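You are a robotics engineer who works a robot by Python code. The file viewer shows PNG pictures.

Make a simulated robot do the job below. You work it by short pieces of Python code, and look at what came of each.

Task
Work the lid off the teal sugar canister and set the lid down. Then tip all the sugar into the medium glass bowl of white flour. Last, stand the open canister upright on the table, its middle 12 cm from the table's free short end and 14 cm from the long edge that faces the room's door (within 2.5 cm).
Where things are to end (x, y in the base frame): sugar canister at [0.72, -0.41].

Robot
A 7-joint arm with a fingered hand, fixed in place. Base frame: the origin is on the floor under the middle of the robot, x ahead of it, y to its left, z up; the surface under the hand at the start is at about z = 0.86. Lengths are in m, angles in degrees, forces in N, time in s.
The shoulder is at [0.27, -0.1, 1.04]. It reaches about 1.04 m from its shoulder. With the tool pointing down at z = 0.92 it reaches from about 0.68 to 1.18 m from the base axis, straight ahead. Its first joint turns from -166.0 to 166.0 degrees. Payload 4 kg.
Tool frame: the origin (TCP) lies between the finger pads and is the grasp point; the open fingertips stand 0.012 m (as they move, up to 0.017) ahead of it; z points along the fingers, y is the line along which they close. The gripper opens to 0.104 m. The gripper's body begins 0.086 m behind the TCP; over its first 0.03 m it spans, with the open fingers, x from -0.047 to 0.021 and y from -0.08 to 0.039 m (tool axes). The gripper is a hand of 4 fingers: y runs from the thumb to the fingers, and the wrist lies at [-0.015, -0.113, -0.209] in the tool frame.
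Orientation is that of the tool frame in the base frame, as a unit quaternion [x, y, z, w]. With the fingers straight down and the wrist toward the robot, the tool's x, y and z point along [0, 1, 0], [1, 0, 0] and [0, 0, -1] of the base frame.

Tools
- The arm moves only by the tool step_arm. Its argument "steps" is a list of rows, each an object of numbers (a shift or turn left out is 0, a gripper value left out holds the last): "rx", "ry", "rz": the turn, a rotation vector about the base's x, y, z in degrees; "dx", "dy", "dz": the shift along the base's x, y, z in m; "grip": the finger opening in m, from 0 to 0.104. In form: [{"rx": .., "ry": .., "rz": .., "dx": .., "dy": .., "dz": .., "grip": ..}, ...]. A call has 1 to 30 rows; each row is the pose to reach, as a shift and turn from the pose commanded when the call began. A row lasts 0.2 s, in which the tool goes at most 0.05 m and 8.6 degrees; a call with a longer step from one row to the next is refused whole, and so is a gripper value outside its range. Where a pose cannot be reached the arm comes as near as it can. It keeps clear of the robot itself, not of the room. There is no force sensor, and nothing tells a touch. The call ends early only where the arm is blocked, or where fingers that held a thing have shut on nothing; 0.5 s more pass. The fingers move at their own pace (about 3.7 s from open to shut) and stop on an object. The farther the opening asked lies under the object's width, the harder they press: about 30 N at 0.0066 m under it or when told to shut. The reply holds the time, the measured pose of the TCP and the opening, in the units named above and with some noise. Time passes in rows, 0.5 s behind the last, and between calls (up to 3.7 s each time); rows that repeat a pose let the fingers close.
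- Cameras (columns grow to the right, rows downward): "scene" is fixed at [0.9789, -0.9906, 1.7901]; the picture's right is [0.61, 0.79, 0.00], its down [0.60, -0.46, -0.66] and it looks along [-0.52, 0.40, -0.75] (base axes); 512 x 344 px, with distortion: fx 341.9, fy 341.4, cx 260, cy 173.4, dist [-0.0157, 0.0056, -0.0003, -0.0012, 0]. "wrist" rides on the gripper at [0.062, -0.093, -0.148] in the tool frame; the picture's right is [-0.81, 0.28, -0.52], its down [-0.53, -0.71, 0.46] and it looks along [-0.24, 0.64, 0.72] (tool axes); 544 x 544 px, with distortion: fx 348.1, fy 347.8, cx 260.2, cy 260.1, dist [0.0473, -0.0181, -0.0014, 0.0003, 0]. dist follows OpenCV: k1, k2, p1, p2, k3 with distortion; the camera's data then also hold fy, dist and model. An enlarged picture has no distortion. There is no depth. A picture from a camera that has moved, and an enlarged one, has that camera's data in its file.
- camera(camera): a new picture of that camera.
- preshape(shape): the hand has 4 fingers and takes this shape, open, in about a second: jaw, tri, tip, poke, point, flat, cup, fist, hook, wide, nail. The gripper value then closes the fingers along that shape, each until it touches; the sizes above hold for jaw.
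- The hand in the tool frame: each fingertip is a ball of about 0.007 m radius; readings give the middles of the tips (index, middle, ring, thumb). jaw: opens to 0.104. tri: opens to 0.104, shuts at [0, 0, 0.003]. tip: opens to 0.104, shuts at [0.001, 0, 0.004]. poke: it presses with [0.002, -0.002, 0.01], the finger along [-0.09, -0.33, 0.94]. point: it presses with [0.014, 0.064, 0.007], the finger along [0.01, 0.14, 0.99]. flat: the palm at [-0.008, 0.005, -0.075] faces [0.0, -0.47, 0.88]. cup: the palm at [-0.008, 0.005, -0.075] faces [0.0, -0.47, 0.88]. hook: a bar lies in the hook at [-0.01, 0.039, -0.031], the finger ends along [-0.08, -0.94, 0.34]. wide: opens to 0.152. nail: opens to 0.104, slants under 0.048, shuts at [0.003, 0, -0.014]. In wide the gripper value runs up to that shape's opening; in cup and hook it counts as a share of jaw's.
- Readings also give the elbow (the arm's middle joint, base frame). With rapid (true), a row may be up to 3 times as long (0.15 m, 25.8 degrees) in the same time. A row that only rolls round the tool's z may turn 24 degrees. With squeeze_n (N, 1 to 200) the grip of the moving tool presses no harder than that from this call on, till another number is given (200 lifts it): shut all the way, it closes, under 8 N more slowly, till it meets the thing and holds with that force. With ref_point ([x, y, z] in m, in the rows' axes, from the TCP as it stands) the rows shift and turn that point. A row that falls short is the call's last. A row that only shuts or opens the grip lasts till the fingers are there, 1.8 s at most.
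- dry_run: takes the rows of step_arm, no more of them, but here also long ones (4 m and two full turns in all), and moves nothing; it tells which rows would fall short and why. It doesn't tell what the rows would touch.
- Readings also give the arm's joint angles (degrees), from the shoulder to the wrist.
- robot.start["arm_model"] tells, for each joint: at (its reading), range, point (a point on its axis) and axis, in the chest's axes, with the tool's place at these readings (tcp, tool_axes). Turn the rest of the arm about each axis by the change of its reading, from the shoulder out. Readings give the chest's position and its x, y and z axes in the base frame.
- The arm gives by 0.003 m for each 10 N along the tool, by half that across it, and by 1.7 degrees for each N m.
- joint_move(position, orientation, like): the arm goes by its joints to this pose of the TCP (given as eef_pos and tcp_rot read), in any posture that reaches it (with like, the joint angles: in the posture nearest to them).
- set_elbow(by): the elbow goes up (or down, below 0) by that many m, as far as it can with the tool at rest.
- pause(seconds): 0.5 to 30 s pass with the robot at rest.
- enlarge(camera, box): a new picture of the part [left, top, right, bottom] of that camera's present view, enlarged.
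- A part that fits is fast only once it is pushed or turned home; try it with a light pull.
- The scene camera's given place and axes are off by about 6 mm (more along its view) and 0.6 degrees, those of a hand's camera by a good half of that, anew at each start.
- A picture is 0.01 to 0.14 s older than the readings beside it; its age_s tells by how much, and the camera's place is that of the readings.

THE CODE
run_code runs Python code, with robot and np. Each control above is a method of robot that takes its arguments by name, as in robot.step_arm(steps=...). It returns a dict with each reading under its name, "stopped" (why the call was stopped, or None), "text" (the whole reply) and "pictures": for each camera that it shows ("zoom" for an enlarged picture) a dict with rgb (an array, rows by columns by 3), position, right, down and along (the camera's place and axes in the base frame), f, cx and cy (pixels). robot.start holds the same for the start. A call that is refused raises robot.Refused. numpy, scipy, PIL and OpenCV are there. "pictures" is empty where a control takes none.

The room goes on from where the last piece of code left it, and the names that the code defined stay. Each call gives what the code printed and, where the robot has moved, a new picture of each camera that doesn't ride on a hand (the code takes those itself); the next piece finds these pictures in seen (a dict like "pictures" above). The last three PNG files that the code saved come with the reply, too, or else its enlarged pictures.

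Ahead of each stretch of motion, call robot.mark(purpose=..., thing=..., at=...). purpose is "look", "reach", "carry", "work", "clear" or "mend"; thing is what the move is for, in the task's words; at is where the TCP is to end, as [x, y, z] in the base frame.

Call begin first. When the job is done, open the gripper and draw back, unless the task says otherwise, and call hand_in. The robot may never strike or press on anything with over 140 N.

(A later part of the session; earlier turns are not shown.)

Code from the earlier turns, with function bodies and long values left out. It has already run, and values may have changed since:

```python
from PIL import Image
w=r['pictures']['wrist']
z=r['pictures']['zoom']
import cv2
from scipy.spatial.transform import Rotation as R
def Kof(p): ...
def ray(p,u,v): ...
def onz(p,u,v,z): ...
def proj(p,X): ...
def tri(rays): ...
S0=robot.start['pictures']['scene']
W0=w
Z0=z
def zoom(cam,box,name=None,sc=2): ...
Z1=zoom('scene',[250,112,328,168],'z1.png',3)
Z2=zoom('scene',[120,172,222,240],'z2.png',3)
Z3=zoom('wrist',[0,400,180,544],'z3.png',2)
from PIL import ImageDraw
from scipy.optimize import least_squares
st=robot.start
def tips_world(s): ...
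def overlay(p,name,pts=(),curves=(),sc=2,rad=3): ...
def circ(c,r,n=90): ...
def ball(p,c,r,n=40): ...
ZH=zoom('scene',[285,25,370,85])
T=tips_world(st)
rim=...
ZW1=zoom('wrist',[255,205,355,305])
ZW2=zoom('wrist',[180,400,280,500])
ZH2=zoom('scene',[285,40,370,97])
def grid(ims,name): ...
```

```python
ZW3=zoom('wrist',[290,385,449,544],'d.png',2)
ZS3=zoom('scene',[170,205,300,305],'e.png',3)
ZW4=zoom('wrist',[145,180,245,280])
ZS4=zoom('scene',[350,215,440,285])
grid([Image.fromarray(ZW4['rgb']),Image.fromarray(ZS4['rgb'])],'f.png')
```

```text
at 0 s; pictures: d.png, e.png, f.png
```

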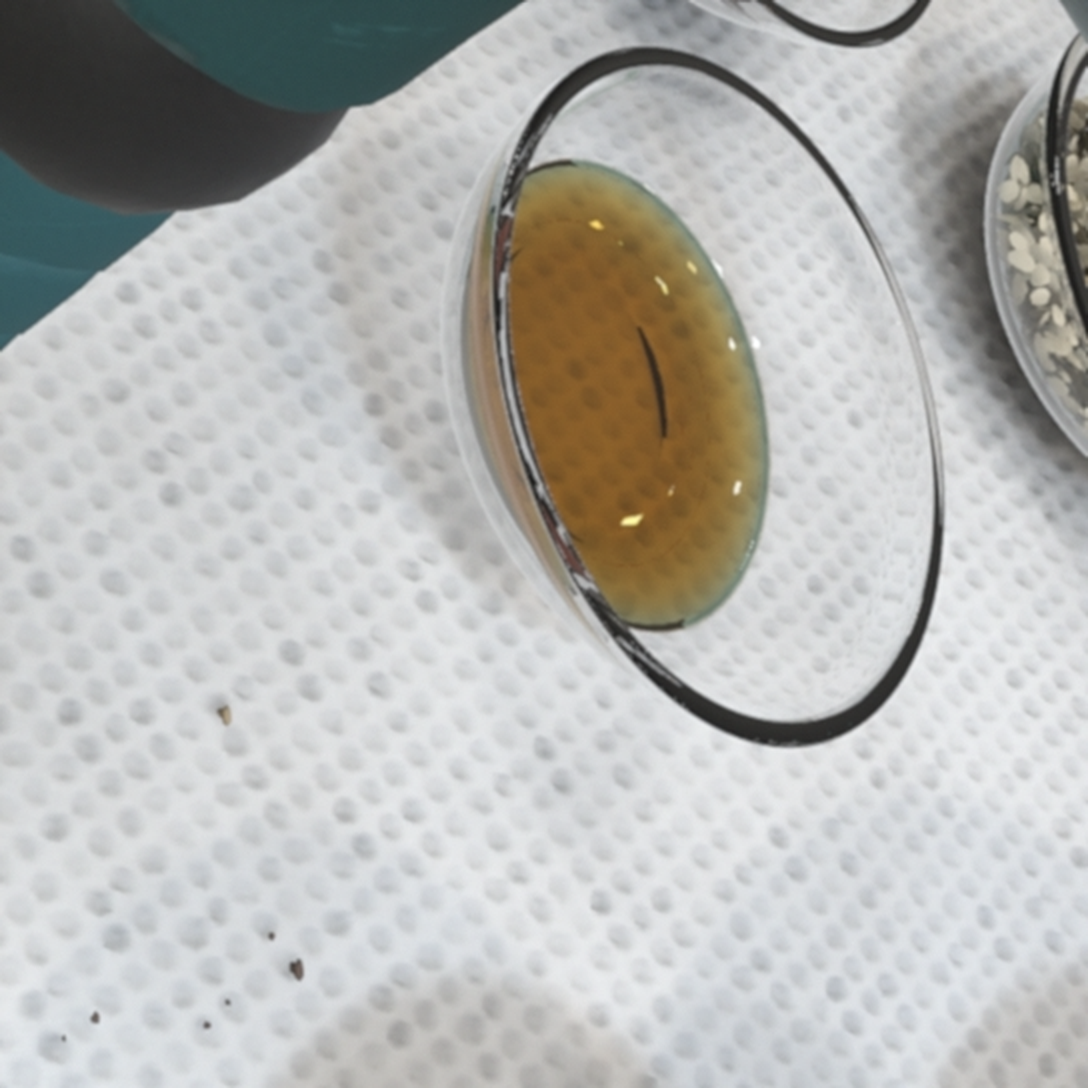

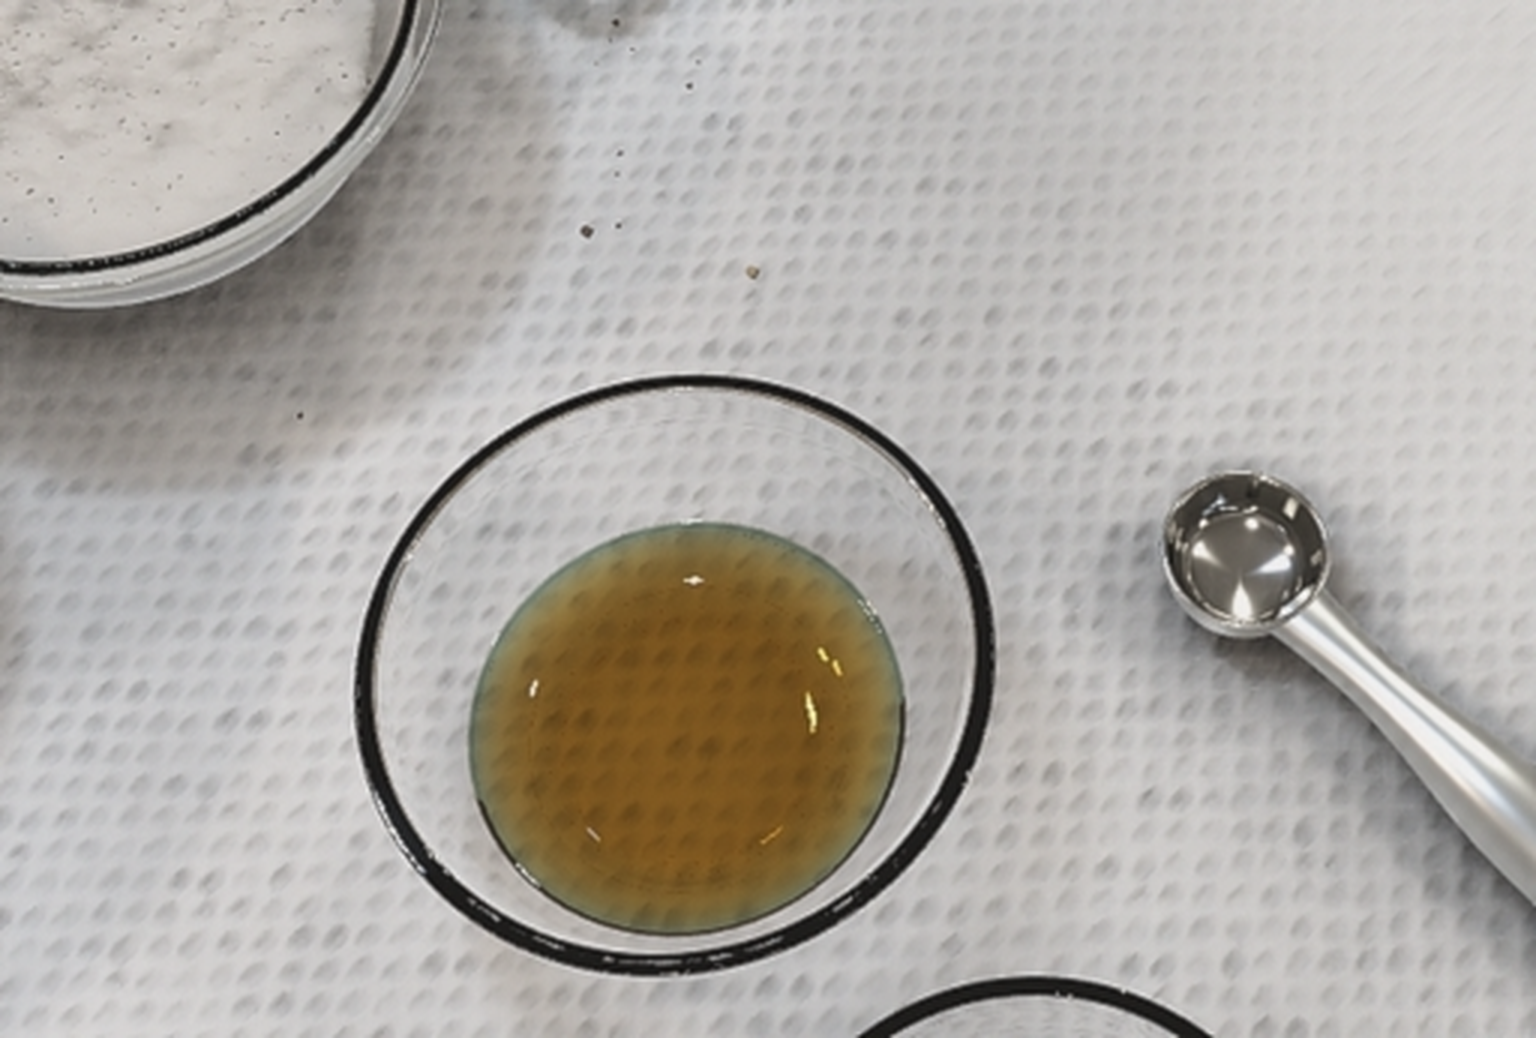

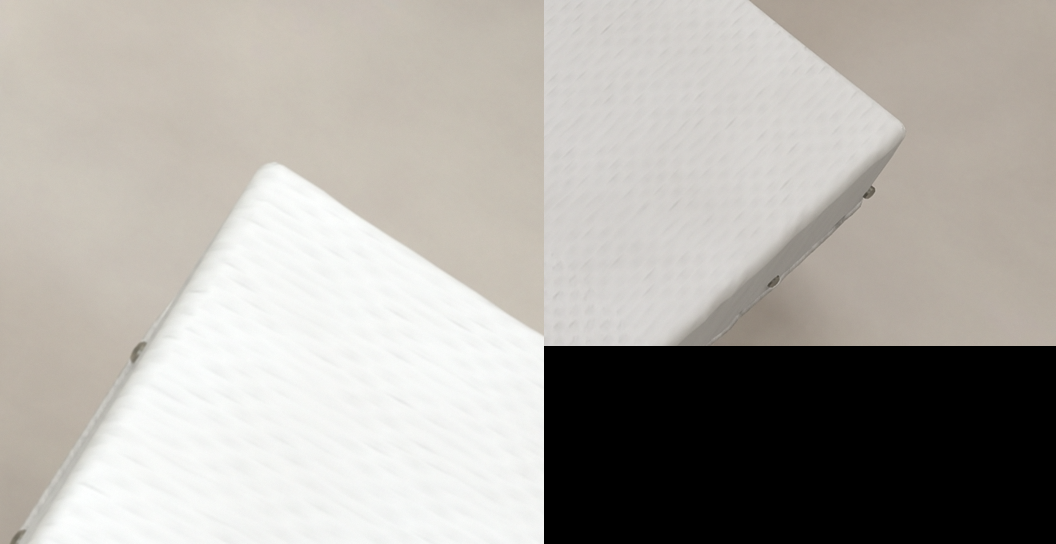

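```python
def corr(p,e):
    # e: 3 shifts (camera axes), 3 rotations (camera axes)
    M=np.array([p['right'],p['down'],p['along']]).T
    U,_,Vt=np.linalg.svd(M);M=U@Vt
    M2=M@R.from_rotvec(e[3:]).as_matrix()
    q=dict(p);q['position']=np.array(p['position'])+M@e[:3]
    q['right'],q['down'],q['along']=M2.T
    return q
def px(u,v,sc): return np.array([(u+.5)/sc-.5,(v+.5)/sc-.5])
Rm=R.from_quat(st['tcp_rot']).as_matrix()
Tn=np.array(st['eef_pos'])+np.array([[0.0058,0.0587,0.003],[-0.011,0.0593,0.004],[-0.028,0.0597,0],[0,-0.0597,0.0018]])@Rm.T
known=[('w',ZW1,px(301,418,2),Tn[0],.0012),('w',ZW1,px(527,581,2),Tn[1],.0012),('w',ZW1,px(786,700,2),Tn[2],.0012),('w',ZW2,px(505,562,2),Tn[3],.0012),
       ('s',ZH2,px(465,373,3),Tn[3],.0012),('s',ZH2,px(901,766,3),Tn[2],.0012)]
feat={'A':[('w',ZW3,px(224,714,2),.0007),('s',ZS3,px(753,272,3),.0007)],
      'B':[('w',ZW3,px(296,969,2),.0007),('s',ZS3,px(587,231,3),.0007)],
      'C':[('w',ZW3,px(95,1017,2),.0007),('s',ZS3,px(689,86,3),.0007)],
      'corner':[('w',ZW4,px(273,163,1),.002),('s',ZS4,px(361,127,1),.002)],
      'knob':[('w',Z3,px(606,1024,2),.0007),('s',Z1,px(768,205,3),.0007)]}
ontable=['A','B','C','corner']
def BA():
    names=list(feat)
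    X0=[tri([ray(p,*uv) for c,p,uv,s in feat[n]])[0] for n in names]
    def rr(p,uv,X):
        o,r=ray(p,*uv);return np.cross(X-o,r)
    def res(x):
        E={'s':x[:6],'w':x[6:12]};zt=x[12]
        out=[E['s']/np.array([.004,.004,.007,.007,.007,.007]),E['w']/np.array([.0025,.0025,.004,.004,.004,.004]),[(zt-.86)/.005]]
        for c,p,uv,X,s in known: out.append(rr(corr(p,E[c]),uv,X)/s)
        for i,n in enumerate(names):
            X=x[13+3*i:16+3*i]
            for c,p,uv,s in feat[n]: out.append(rr(corr(p,E[c]),uv,X)/s)
            if n in ontable: out.append([(X[2]-zt)/.002])
        return np.concatenate(out)
    f=least_squares(res,np.r_[np.zeros(12),.86,np.ravel(X0)],x_scale=.01)
    sd=np.sqrt(np.diag(np.linalg.inv(f.jac.T@f.jac)))
    print('cost',f.cost,'Es',f.x[:6].round(4),'Ew',f.x[6:12].round(4),'zt',f.x[12].round(4),sd[12].round(4))
    P={n:f.x[13+3*i:16+3*i] for i,n in enumerate(names)}
    for i,n in enumerate(names): print(n,P[n].round(4),sd[13+3*i:16+3*i].round(4))
    return f.x[:6],f.x[6:12],f.x[12],P
Es,Ew,zt,P=BA()
k=P['knob']
Zc=corr(Z1,Es)
def cz(z,r): return circ([k[0],k[1],z],r)
overlay(Zc,'a.png',curves=[cz(zt,.052),cz(zt+.125,.054),cz(zt+.14,.054),cz(k[2],.0105),cz(k[2]-.014,.0055)],sc=3)
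overlay(corr(Z3,Ew),'b.png',curves=[cz(zt,.052),cz(zt+.125,.054),cz(zt+.14,.054),cz(k[2],.0105)],sc=2)
```

```text
cost 3.6672781138586577 Es [-0.001   0.0023  0.0015 -0.0064 -0.      0.0067] Ew [-0.003   0.0014  0.0026  0.0009 -0.0034  0.0003] zt 0.8614 0.003
A [ 0.4807 -0.7154  0.8619] [0.002  0.0025 0.003 ]
B [ 0.4375 -0.7471  0.8617] [0.0021 0.0027 0.003 ]
C [ 0.4125 -0.6924  0.8616] [0.002  0.0024 0.003 ]
corner [ 0.8536 -0.2921  0.8609] [0.0032 0.0026 0.0032]
knob [ 0.3329 -0.3695  1.0203] [0.0015 0.0012 0.0022]
at 0 s; pictures: a.png, b.png
```

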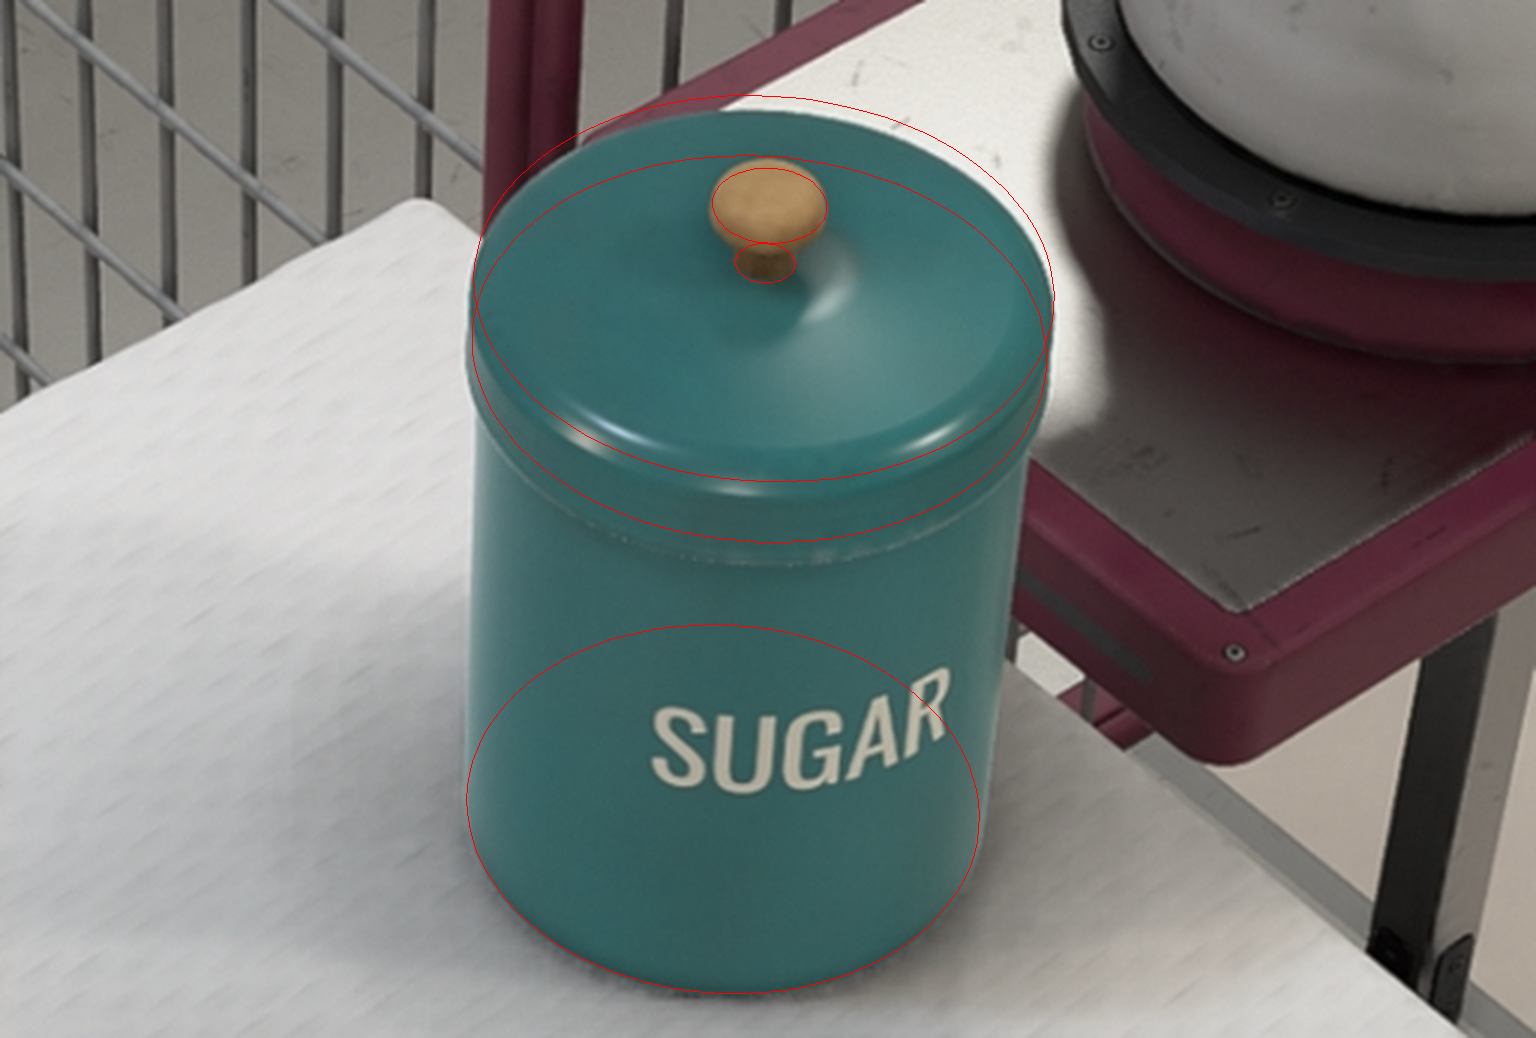

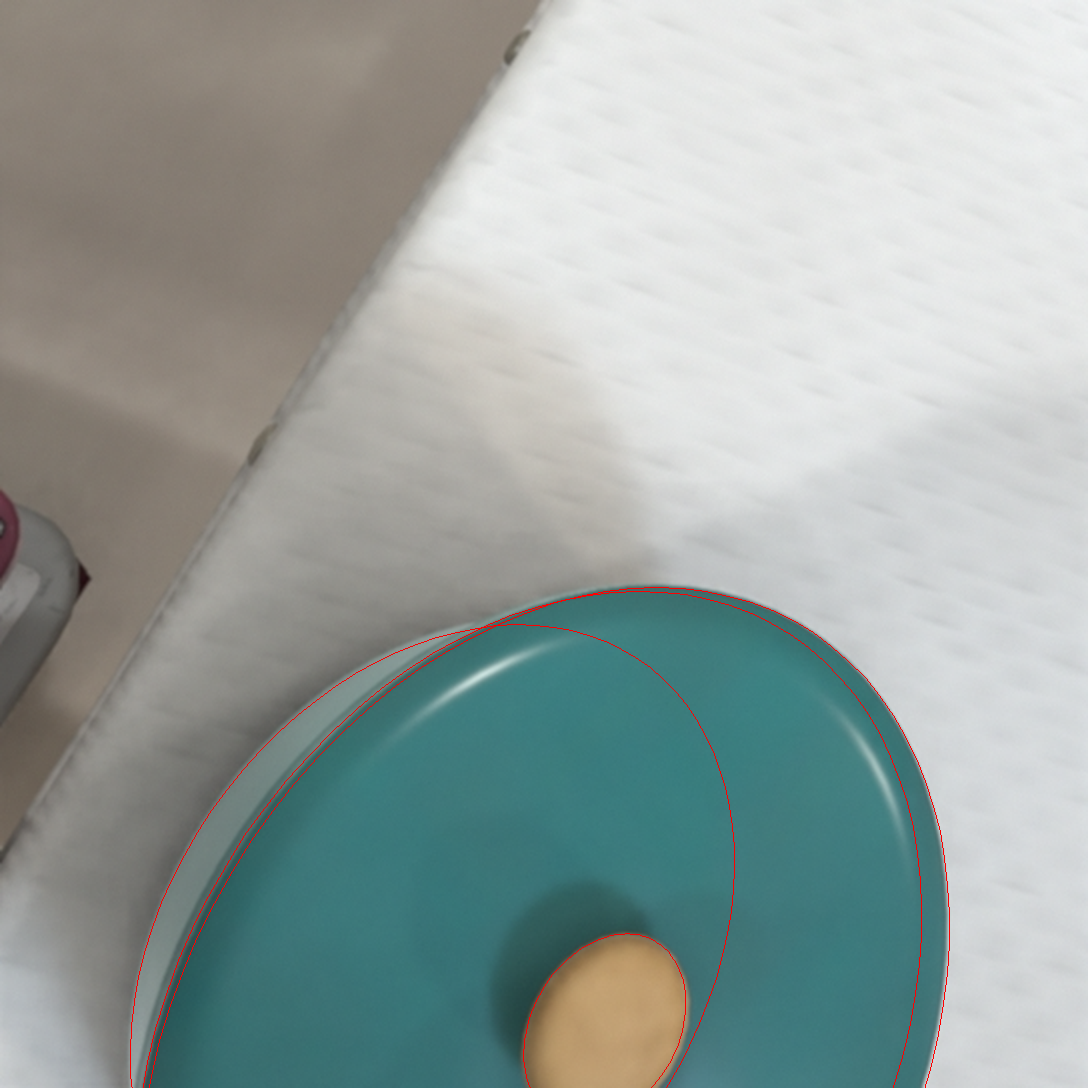

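```python
Zq=corr(ZH2,Es)
def on_tool_plane(p,uv,s,xt):
    Rm=R.from_quat(s['tcp_rot']).as_matrix();o,r=ray(p,*uv)
    o=Rm.T@(o-np.array(s['eef_pos']));r=Rm.T@r
    return o+r*(xt-o[0])/r[0]
for n,uv,xt in [('th tip',(465,373),0),('th ip',(520,268),0),('th mcp',(595,100),0),('r tip',(901,766),-.028),('r dip',(922,675),-.028),('r pip',(917,487),-.03),('r mcp',(822,195),-.032)]:
    print(n,on_tool_plane(Zq,px(*uv,3),st,xt).round(4))
Wq=corr(W0,Ew)
for n,a,b in [('th ip',(520,268),(508,850)),('th mcp',(595,100),(612,765))]:
    X,e=tri([ray(Zq,*px(*a,3)),ray(Wq,*px(*b,2))]);print(n,(Rm.T@(X-st['eef_pos'])).round(4),e[0].round(4))
Sq=corr(S0,Es)
for zz in (0.8,0.85,0.9):
    print(zz,[onz(Sq,*px(u,v,3),zz).round(3)[:2] for u,v in [(630,178),(857,90),(830,333),(1070,205),(940,438),(1188,295),(1100,268)]])
am=st['arm_model'];CP=np.array(st['chest position']);CA=np.array(st['chest axes']).T
q0=np.array(am['at']);AX=np.array(am['axis']);AX/=np.linalg.norm(AX,axis=1)[:,None];PT=np.array(am['point']);RG=np.array(am['range'])
def fk(q):
    Rr=np.eye(3);t=np.zeros(3);pts=[]
    for i in range(7):
        pts.append(CP+CA@(Rr@PT[i]+t))
        Ri=R.from_rotvec(AX[i]*np.radians(q[i]-q0[i])).as_matrix()
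        t=Rr@(PT[i]-Ri@PT[i])+t;Rr=Rr@Ri
    return CP+CA@(Rr@np.array(am['tcp'])+t),CA@Rr@np.array(am['tool_axes']).T,np.array(pts)
def ik(p,Rt,qs,w=0.0005):
    def res(q):
        a,b,_=fk(q)
        return np.r_[(a-p)*10,R.from_matrix(b@Rt.T).as_rotvec()*3,(q-qs)*w]
    f=least_squares(res,np.clip(qs,RG[:,0]+1,RG[:,1]-1),bounds=(RG[:,0],RG[:,1]))
    return f.x,np.linalg.norm(f.fun[:6])
def side(yaw,pitch):
    y,p=np.radians([yaw,pitch])
    z=np.array([np.cos(y)*np.cos(p),np.sin(y)*np.cos(p),-np.sin(p)])
    yy=np.array([np.sin(y),-np.cos(y),0]);return np.c_[np.cross(yy,z),yy,z]
C=np.array([0.333,-0.3695])
for yaw in (0,15,30,45,60):
  for pitch in (10,20):
    q,e=ik(np.r_[C,0.935],side(yaw,pitch),q0)
    pts=fk(q)[2]
    print(yaw,pitch,q.round(0),round(e,4),'elbow',pts[3].round(2),'wrist',pts[5].round(3))
```

```text
th tip [ 0.     -0.0599  0.0026]
th ip [ 0.     -0.0511 -0.0193]
th mcp [ 0.     -0.0402 -0.0513]
r tip [-0.028   0.0603 -0.0011]
r dip [-0.028   0.061  -0.0166]
r pip [-0.03    0.0557 -0.0448]
r mcp [-0.032   0.0322 -0.079 ]
th ip [ 0.0013 -0.0524 -0.0182] 0.0001
th mcp [ 0.0027 -0.0428 -0.0493] 0.0001
0.8 [array([-0.515, -0.183]), array([-0.515,  0.355]), array([ 0.047, -0.18 ]), array([0.033, 0.374]), array([ 0.315, -0.206]), array([0.322, 0.326]), array([0.189, 0.272])]
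0.85 [array([-0.439, -0.224]), array([-0.439,  0.287]), array([ 0.094, -0.221]), array([0.081, 0.305]), array([ 0.348, -0.246]), array([0.355, 0.259]), array([0.229, 0.208])]
0.9 [array([-0.364, -0.265]), array([-0.363,  0.219]), array([ 0.141, -0.263]), array([0.129, 0.236]), array([ 0.382, -0.286]), array([0.389, 0.192]), array([0.269, 0.144])]
0 10 [  11.  -84. -117.  147.   30.   18.  -58.] 0.6186 elbow [-0.15 -0.05  1.07] wrist [ 0.082 -0.315  0.927]
0 20 [  11.  -80. -110.  147.   10.   14.  -35.] 0.7341 elbow [-0.15 -0.06  1.1 ] wrist [ 0.078 -0.329  0.97 ]
15 10 [   8.  -82. -113.  147.   14.   23.  -40.] 0.1833 elbow [-0.15 -0.08  1.08] wrist [ 0.091 -0.333  0.949]
15 20 [   7.  -75. -109.  147.   12.   21.  -38.] 0.2923 elbow [-0.14 -0.09  1.14] wrist [ 0.091 -0.343  0.985]
30 10 [   0.  -77. -113.  142.   13.   34.  -38.] 0.0006 elbow [-0.15 -0.13  1.12] wrist [ 0.096 -0.376  0.957]
30 20 [   1.  -71. -110.  144.   11.   30.  -38.] 0.0006 elbow [-0.14 -0.13  1.16] wrist [ 0.102 -0.372  0.993]
45 10 [  -8.  -76. -113.  135.    8.   47.  -34.] 0.0004 elbow [-0.14 -0.2   1.12] wrist [ 0.105 -0.437  0.957]
45 20 [  -8.  -71. -110.  137.    5.   43.  -35.] 0.0004 elbow [-0.13 -0.19  1.16] wrist [ 0.11  -0.432  0.993]
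60 10 [ -17.  -77. -112.  128.    3.   59.  -31.] 0.0004 elbow [-0.12 -0.26  1.12] wrist [ 0.13  -0.493  0.957]
60 20 [ -16.  -72. -109.  130.   -0.   55.  -33.] 0.0004 elbow [-0.11 -0.25  1.15] wrist [ 0.134 -0.487  0.993]
at 0 s; pictures: none, as the robot has not moved
```

```python
from scipy.spatial.transform import Slerp, RotationSpline
from scipy.interpolate import CubicSpline, PchipInterpolator
cmd={'p':np.array(st['eef_pos']),'R':R.from_quat(st['tcp_rot']),'g':0.104}
last=st
def mkrows(poses,grips=None):
    rows=[]
    for i,(p,Rr) in enumerate(poses):
        d=p-cmd['p'];rv=np.degrees((Rr*cmd['R'].inv()).as_rotvec())
        row=dict(dx=float(d[0]),dy=float(d[1]),dz=float(d[2]),rx=float(rv[0]),ry=float(rv[1]),rz=float(rv[2]))
        if grips is not None and grips[i] is not None: row['grip']=float(grips[i])
        rows.append(row)
    return rows
def show(r):
    print({k:r[k] for k in ('stopped','time_s','eef_pos','tcp_rot','width','fingertips','joint angles','elbow')})
def run(poses,grips=None,**kw):
    global last
    r=robot.step_arm(steps=mkrows(poses,grips),**kw)
    cmd['p'],cmd['R']=np.array(poses[-1][0]),poses[-1][1]
    last=r;show(r)
    if r['stopped']: print(r['text'])
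    print('err',(np.array(r['eef_pos'])-cmd['p']).round(4),np.degrees((R.from_quat(r['tcp_rot'])*cmd['R'].inv()).as_rotvec()).round(2))
    return r
def bez(ctrl,s):
    c=np.array(ctrl,float)
    while len(c)>1: c=(1-s)*c[:-1]+s*c[1:]
    return c[0]
def ease(n): 
    t=np.arange(1,n+1)/n; return (1-np.cos(np.pi*t))/2
def path(ctrl,R1,n,rend=1.0):
    sl=Slerp([0,1],R.concatenate([cmd['R'],R1]))
    return [(bez([cmd['p']]+list(ctrl),s),sl(min(1,s/rend))) for s in ease(n)]
Rdown=R.from_matrix(np.array([[0,1,0],[1,0,0],[0,0,-1.]]).T)
robot.mark(purpose='reach',thing='lid of the sugar canister',at=[0.333,-0.3695,1.021])
r=robot.preshape(shape='tri');show(r)
ps=path([[0.333,-0.3695,1.15],[0.333,-0.3695,1.055]],Rdown,12)
r=run(ps,list(np.linspace(0.098,0.046,12)))
W1=robot.camera(camera='wrist')['pictures']['wrist'];s1=r
W1c=corr(W1,Ew)
overlay(W1c,'a.png',curves=[cz(k[2],.011),cz(zt+.135,.0545)]+[ball(W1c,t,.007) for t in tips_world(r)],sc=2)
u,v=proj(W1c,k)[0]
ZW5=zoom('wrist',[int(u-70),int(v-70),int(u+70),int(v+70)])
overlay(corr(ZW5,Ew),'b.png',pts=[k],curves=[cz(k[2],.011),cz(k[2]-.0135,.0055)],sc=2)
ZS5=zoom('scene',[245,85,335,145]);q_=corr(ZS5,Es)
overlay(q_,'c.png',curves=[ball(q_,t,.007) for t in tips_world(r)],sc=3)
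```

```text
{'stopped': None, 'time_s': 0.9, 'eef_pos': [0.4367, -0.3467, 1.2717], 'tcp_rot': [0.707, 0.707, 0.001, -0.001], 'width': 0.102, 'fingertips': [[0.0083, 0.0576, 0.0036], [-0.0095, 0.0585, 0.0042], [-0.0249, -0.007, -0.0506], [-0.0002, -0.059, 0.0014]], 'joint angles': [5.6, -34.3, -38.8, 111.8, 4.6, 68.5, -45.0], 'elbow': [0.0561, -0.1028, 1.4097]}
{'stopped': None, 'time_s': 4.5, 'eef_pos': [0.3331, -0.3674, 1.0581], 'tcp_rot': [0.707, 0.707, 0.0, -0.001], 'width': 0.0436, 'fingertips': [[0.0087, 0.03, 0.004], [-0.0088, 0.0297, 0.0039], [-0.0247, -0.0076, -0.0547], [0.0002, -0.0308, 0.0032]], 'joint angles': [6.4, -46.1, -62.1, 137.7, -8.2, 50.5, -61.2], 'elbow': [-0.0236, -0.1013, 1.3482]}
err [0.0001 0.0021 0.0031] [0.08 0.08 0.  ]
at 4 s; pictures: scene, a.png, b.png, c.png
```

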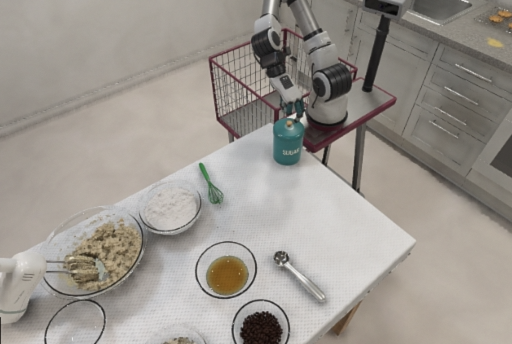

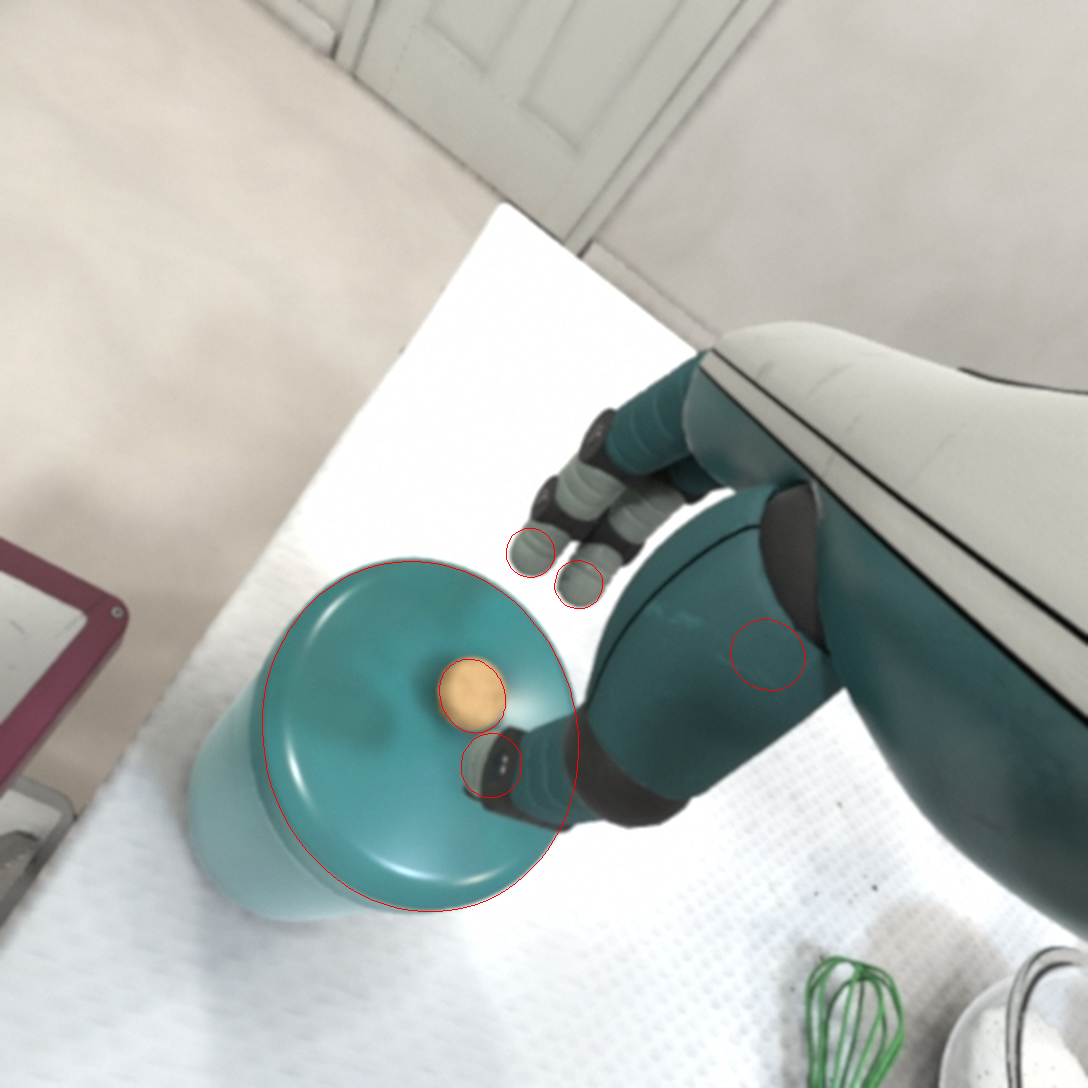

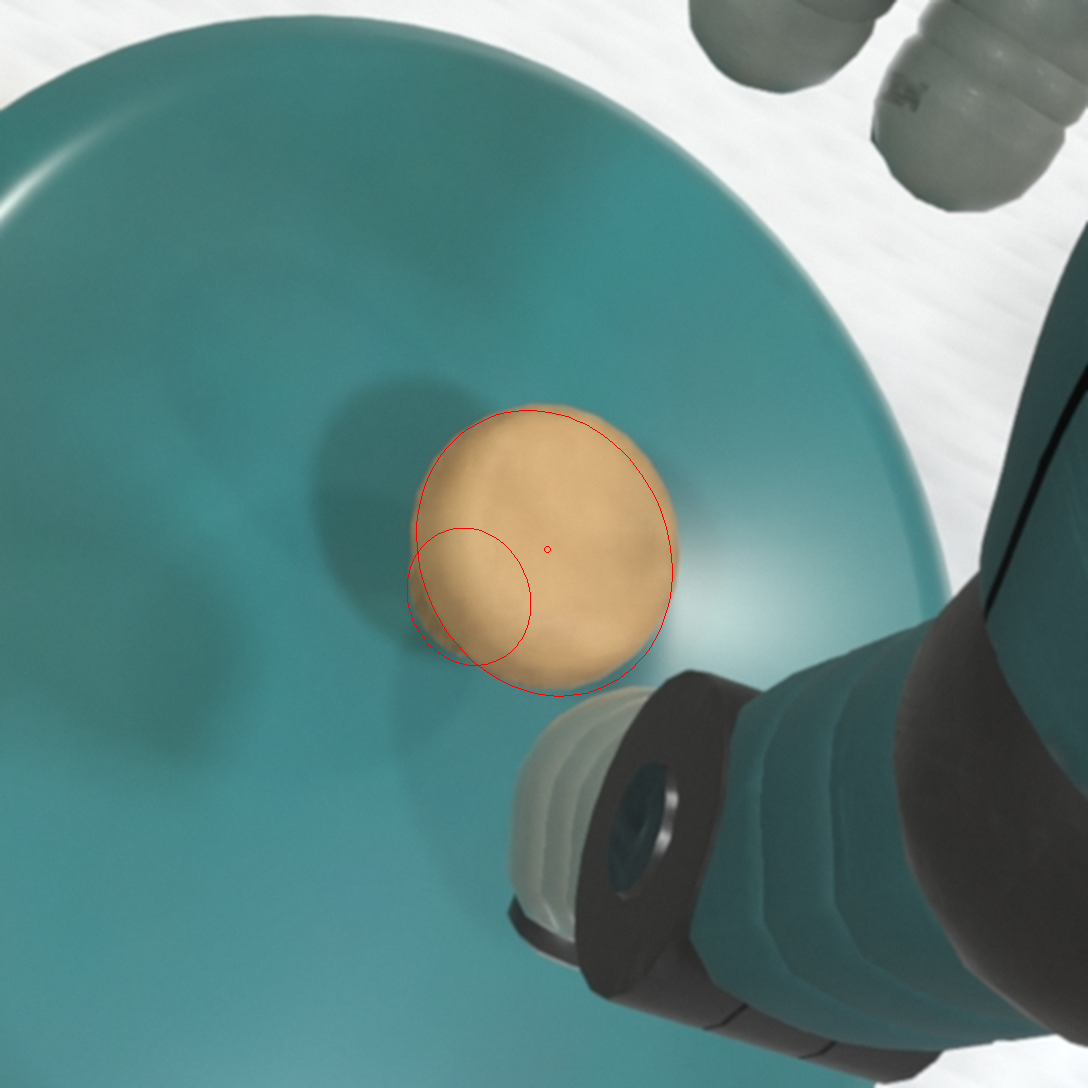

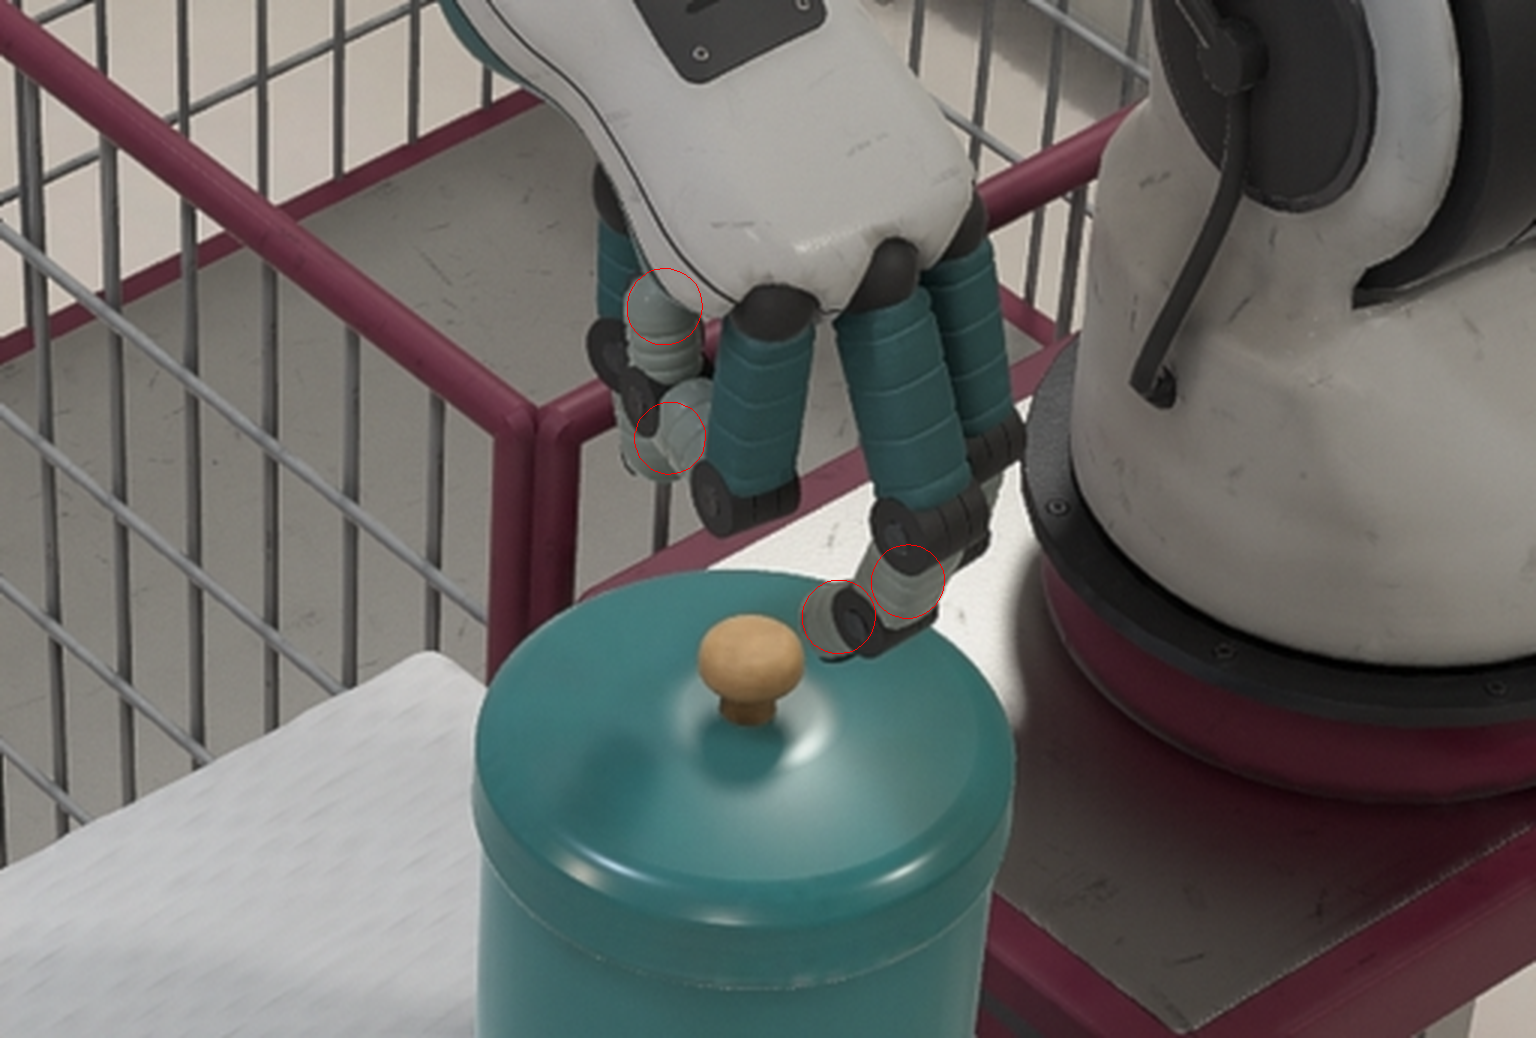

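```python
r=robot.camera(camera='scene');print(r['text'])
ps=path([[0.332,-0.3695,1.021]],Rdown,5)
d=robot.dry_run(steps=mkrows(ps));print(d['text'])
ZW6=zoom('wrist',[394,394,544,544],'a.png',2)
```

```text
taken
every row is in reach
fingertips at the last pose, as now bent (base frame): [[0.362, -0.36, 1.019], [0.362, -0.377, 1.019], [0.325, -0.393, 1.078], [0.301, -0.368, 1.02]]
at 4 s; pictures: scene, a.png
```

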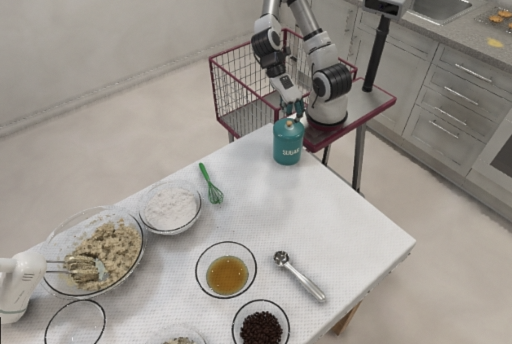

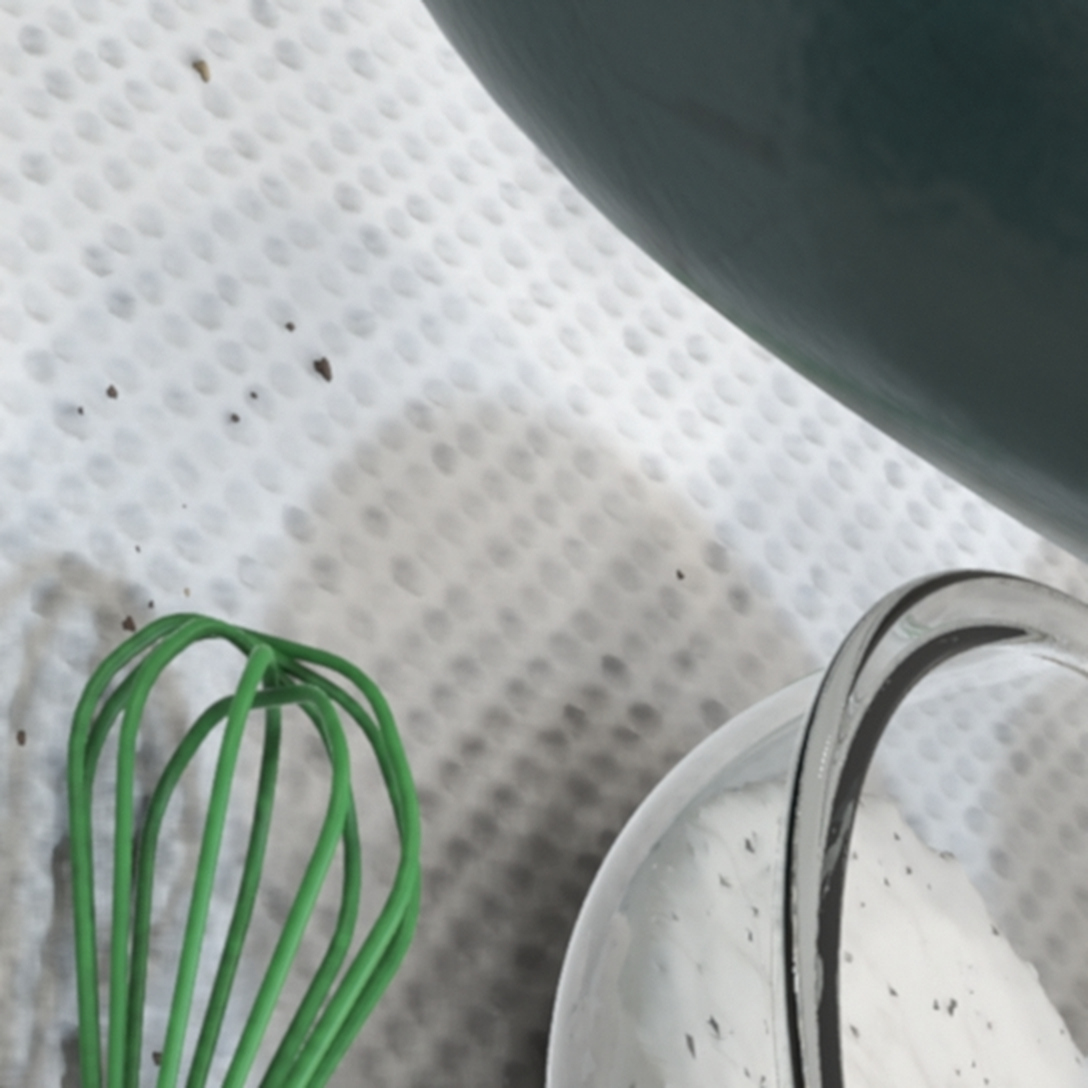

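```python
print(r.keys())
print('tcp now',ZW6['position']-(W0['position']-np.array(st['eef_pos'])), W1['position']-(W0['position']-np.array(st['eef_pos'])))
feat['A'].append(('w',ZW6,px(202,70,2),.0007));feat['B'].append(('w',ZW6,px(323,369,2),.0007));feat['C'].append(('w',ZW6,px(112,392,2),.0007))
feat['D']=[('w',ZW6,px(680,575,2),.0007),('s',ZS3,px(300,415,3),.0007)]
feat['knob'].append(('w',ZW5,px(546,547,2),.0005))
T1=tips_world(s1)
known+=[('w',ZW5,px(964,117,2),T1[1],.001),('s',ZS5,px(838,619,3),T1[1],.001)]
Es,Ew,zt,P=BA();k=P['knob']
rimobs=[('s',Z2,uv) for uv in rim]+[('w',ZW6,px(u,v,2)) for u,v in [(790,1080),(783,950),(788,830),(803,740),(830,668),(880,603),(930,575),(980,569),(1040,579),(1085,598)]]
def fitrim():
    def res(q):
        Pp=np.array([onz(corr(p,Es if c=='s' else Ew),*uv,q[2]) for c,p,uv in rimobs])
        return np.hypot(Pp[:,0]-q[0],Pp[:,1]-q[1])-q[3]
    f=least_squares(res,[.32,-.83,.94,.1]);print(f.x.round(4),np.abs(f.fun).max().round(4));return f.x
B=fitrim()
```

```text
dict_keys(['stopped', 'text', 'taken', 'pictures'])
tcp now [ 0.3331 -0.3682  1.0582] [ 0.3331 -0.3682  1.0582]
cost 4.443558131799394 Es [-0.0011  0.0026  0.002  -0.0061  0.0005  0.0058] Ew [-0.0032  0.0017  0.0021  0.002  -0.003   0.0021] zt 0.8612 0.0016
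A [ 0.4807 -0.7148  0.8615] [0.0016 0.0016 0.0015]
B [ 0.4375 -0.7464  0.8612] [0.0016 0.0016 0.0015]
C [ 0.4125 -0.6917  0.8611] [0.0014 0.0015 0.0014]
corner [ 0.8539 -0.2916  0.8611] [0.0024 0.0025 0.0021]
knob [ 0.3329 -0.3691  1.0202] [0.0008 0.0007 0.001 ]
D [ 0.4384 -0.8475  0.8607] [0.0018 0.0019 0.0017]
[ 0.3262 -0.8367  0.9384  0.1023] 0.001
at 4 s; pictures: none, as the robot has not moved
```

```python
cmd['p']=cmd['p']+np.array([0,0.0013,0.0027])
robot.mark(purpose='reach',thing='lid of the sugar canister',at=[0.332,-0.369,1.021])
ps=path([[0.3322,-0.3691,1.021]],Rdown,5)
ps.append(ps[-1])
r=run(ps,[0.046,0.046,0.042,0.038,0.034,0.0],squeeze_n=25)
def look(tag='',box=[245,95,335,175],half=110,X=None):
    global ZSa,ZWa
    ZSa=zoom('scene',box);q_=corr(ZSa,Es)
    overlay(q_,'b.png',curves=[cz(zt,.052),cz(zt+.12,.0548)],sc=3)
    ZWa=robot.camera(camera='wrist')['pictures']['wrist']
    overlay(corr(ZWa,Ew),'a.png',curves=[cz(zt,.052)],sc=2)
look();ZS_grasp=ZSa
```

```text
{'stopped': None, 'time_s': 7.5, 'eef_pos': [0.3333, -0.3687, 1.0207], 'tcp_rot': [0.707, 0.707, 0.001, -0.001], 'width': 0.0144, 'fingertips': [[0.0087, 0.012, 0.0029], [-0.0094, 0.0099, 0.003], [-0.0248, -0.0069, -0.0615], [0.0011, -0.0151, 0.0022]], 'joint angles': [3.9, -45.9, -68.1, 141.1, -10.6, 45.0, -63.0], 'elbow': [-0.0276, -0.117, 1.3473]}
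err [ 0.0011  0.0004 -0.0003] [0.16 0.   0.  ]
at 7 s; pictures: scene, b.png, a.png
```

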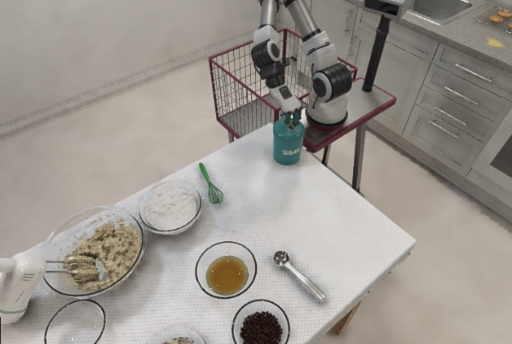

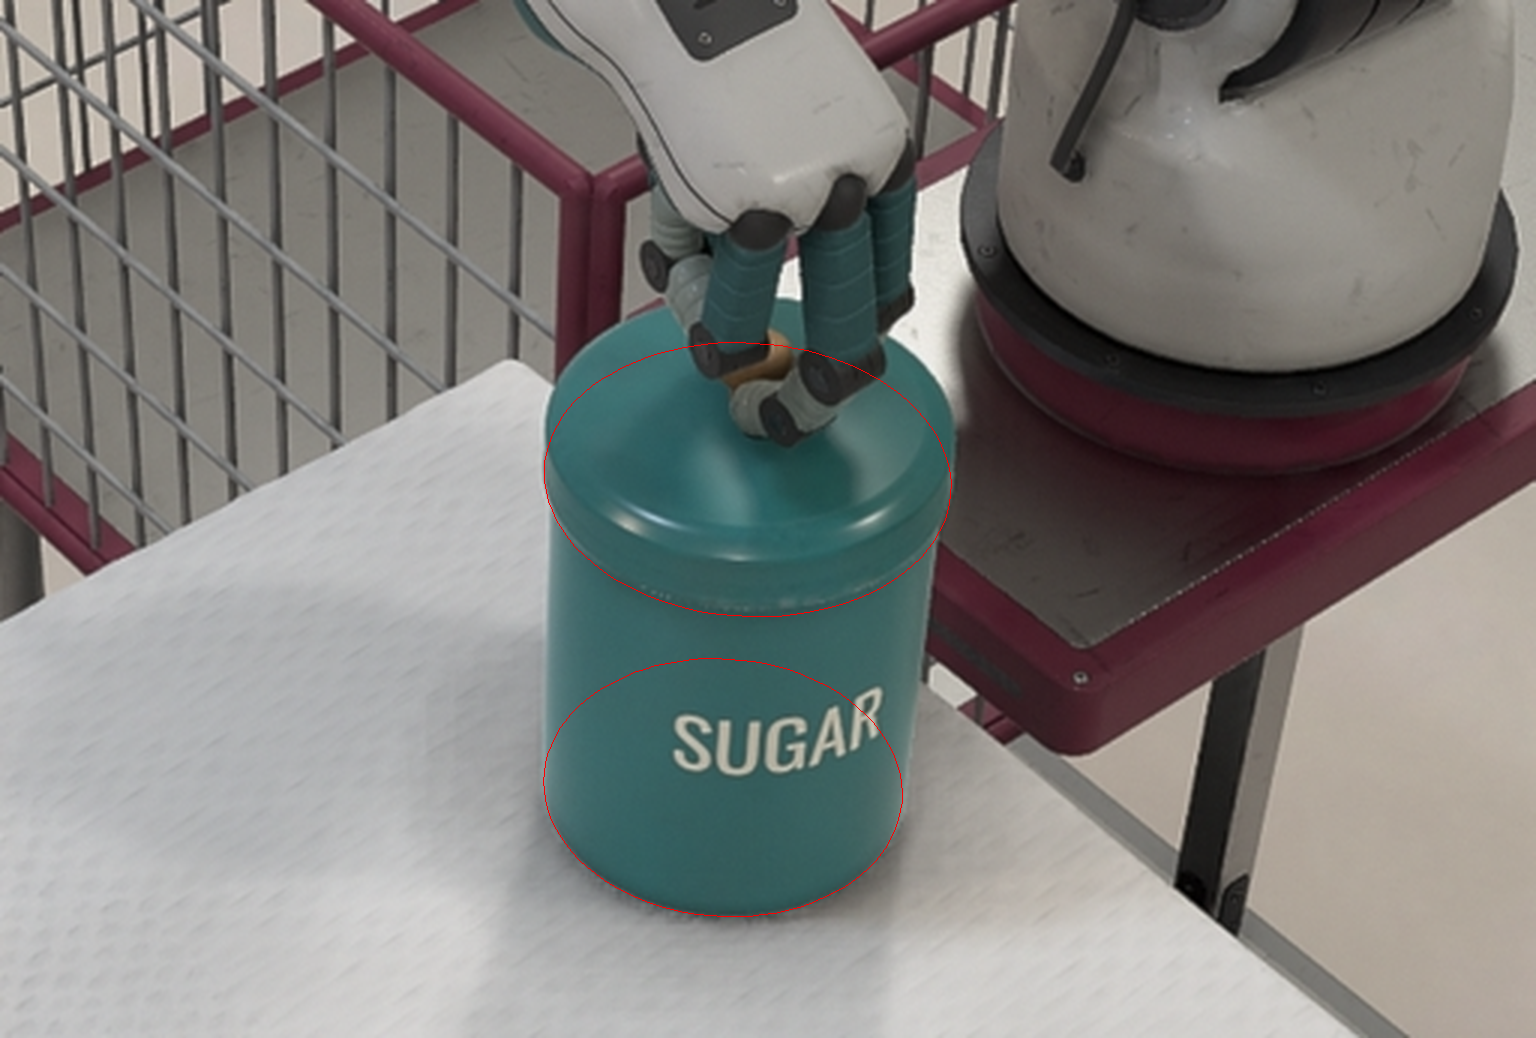

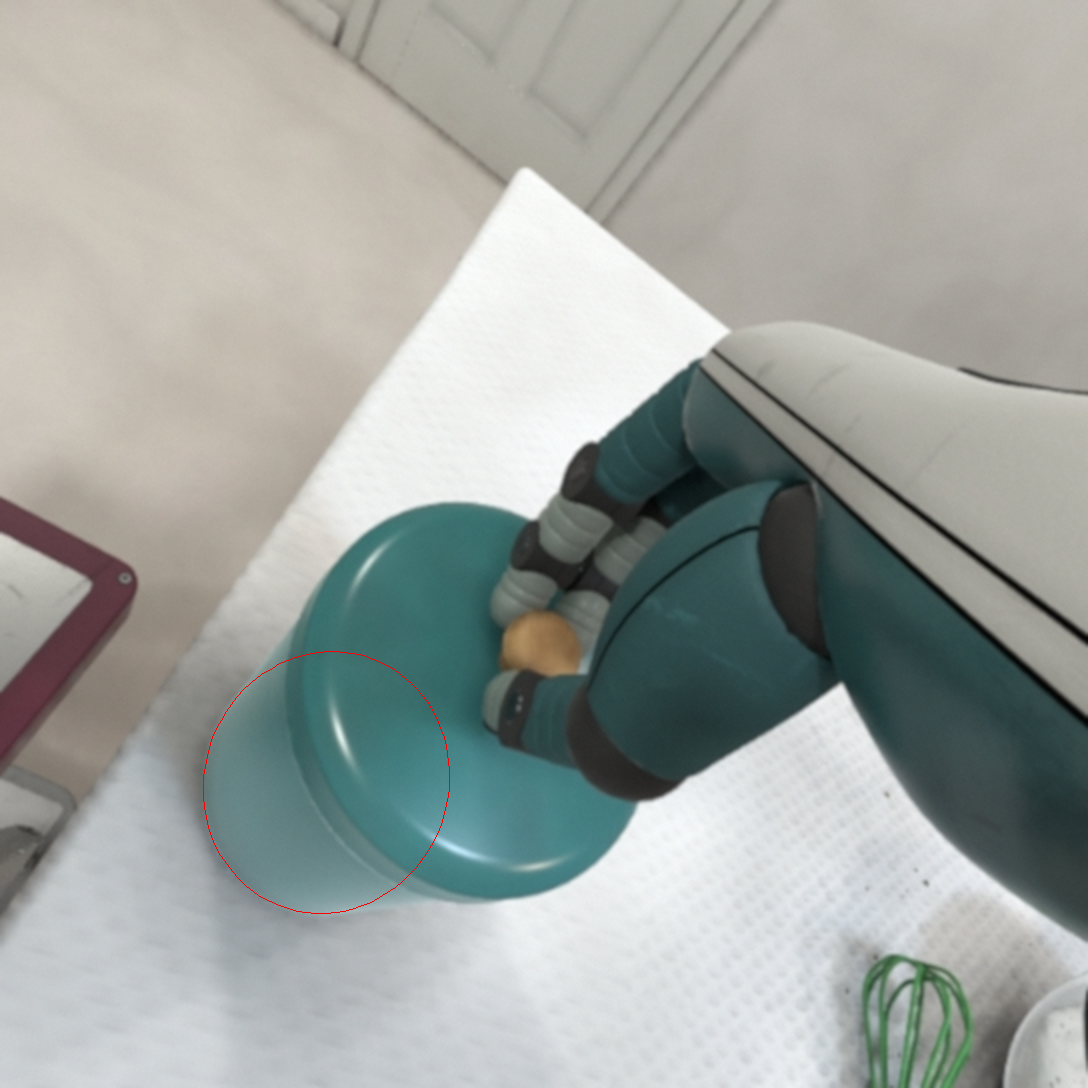

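```python
robot.mark(purpose='work',thing='lid of the sugar canister',at=[0.332,-0.369,1.030])
p0=cmd['p'].copy()
def Rz(a): return R.from_euler('z',a,degrees=True)
ps=[(p0+[0,0,dz],Rz(a)*Rdown) for dz,a in zip(np.linspace(.0015,.009,6),[2,4,2,-2,-4,-2])]
r=run(ps);look()
```

```text
{'stopped': None, 'time_s': 9.0, 'eef_pos': [0.3317, -0.3682, 1.0309], 'tcp_rot': [0.721, 0.693, 0.0, -0.001], 'width': 0.0093, 'fingertips': [[0.0105, 0.009, 0.0025], [-0.0052, 0.0107, 0.0043], [-0.025, -0.0044, -0.0659], [0.0011, -0.0159, 0.0015]], 'joint angles': [5.8, -45.3, -66.0, 140.7, -9.7, 45.1, -61.3], 'elbow': [-0.0232, -0.1057, 1.3474]}
err [-0.0005  0.0009  0.0009] [ 0.08  0.08 -0.27]
at 9 s; pictures: scene, b.png, a.png
```

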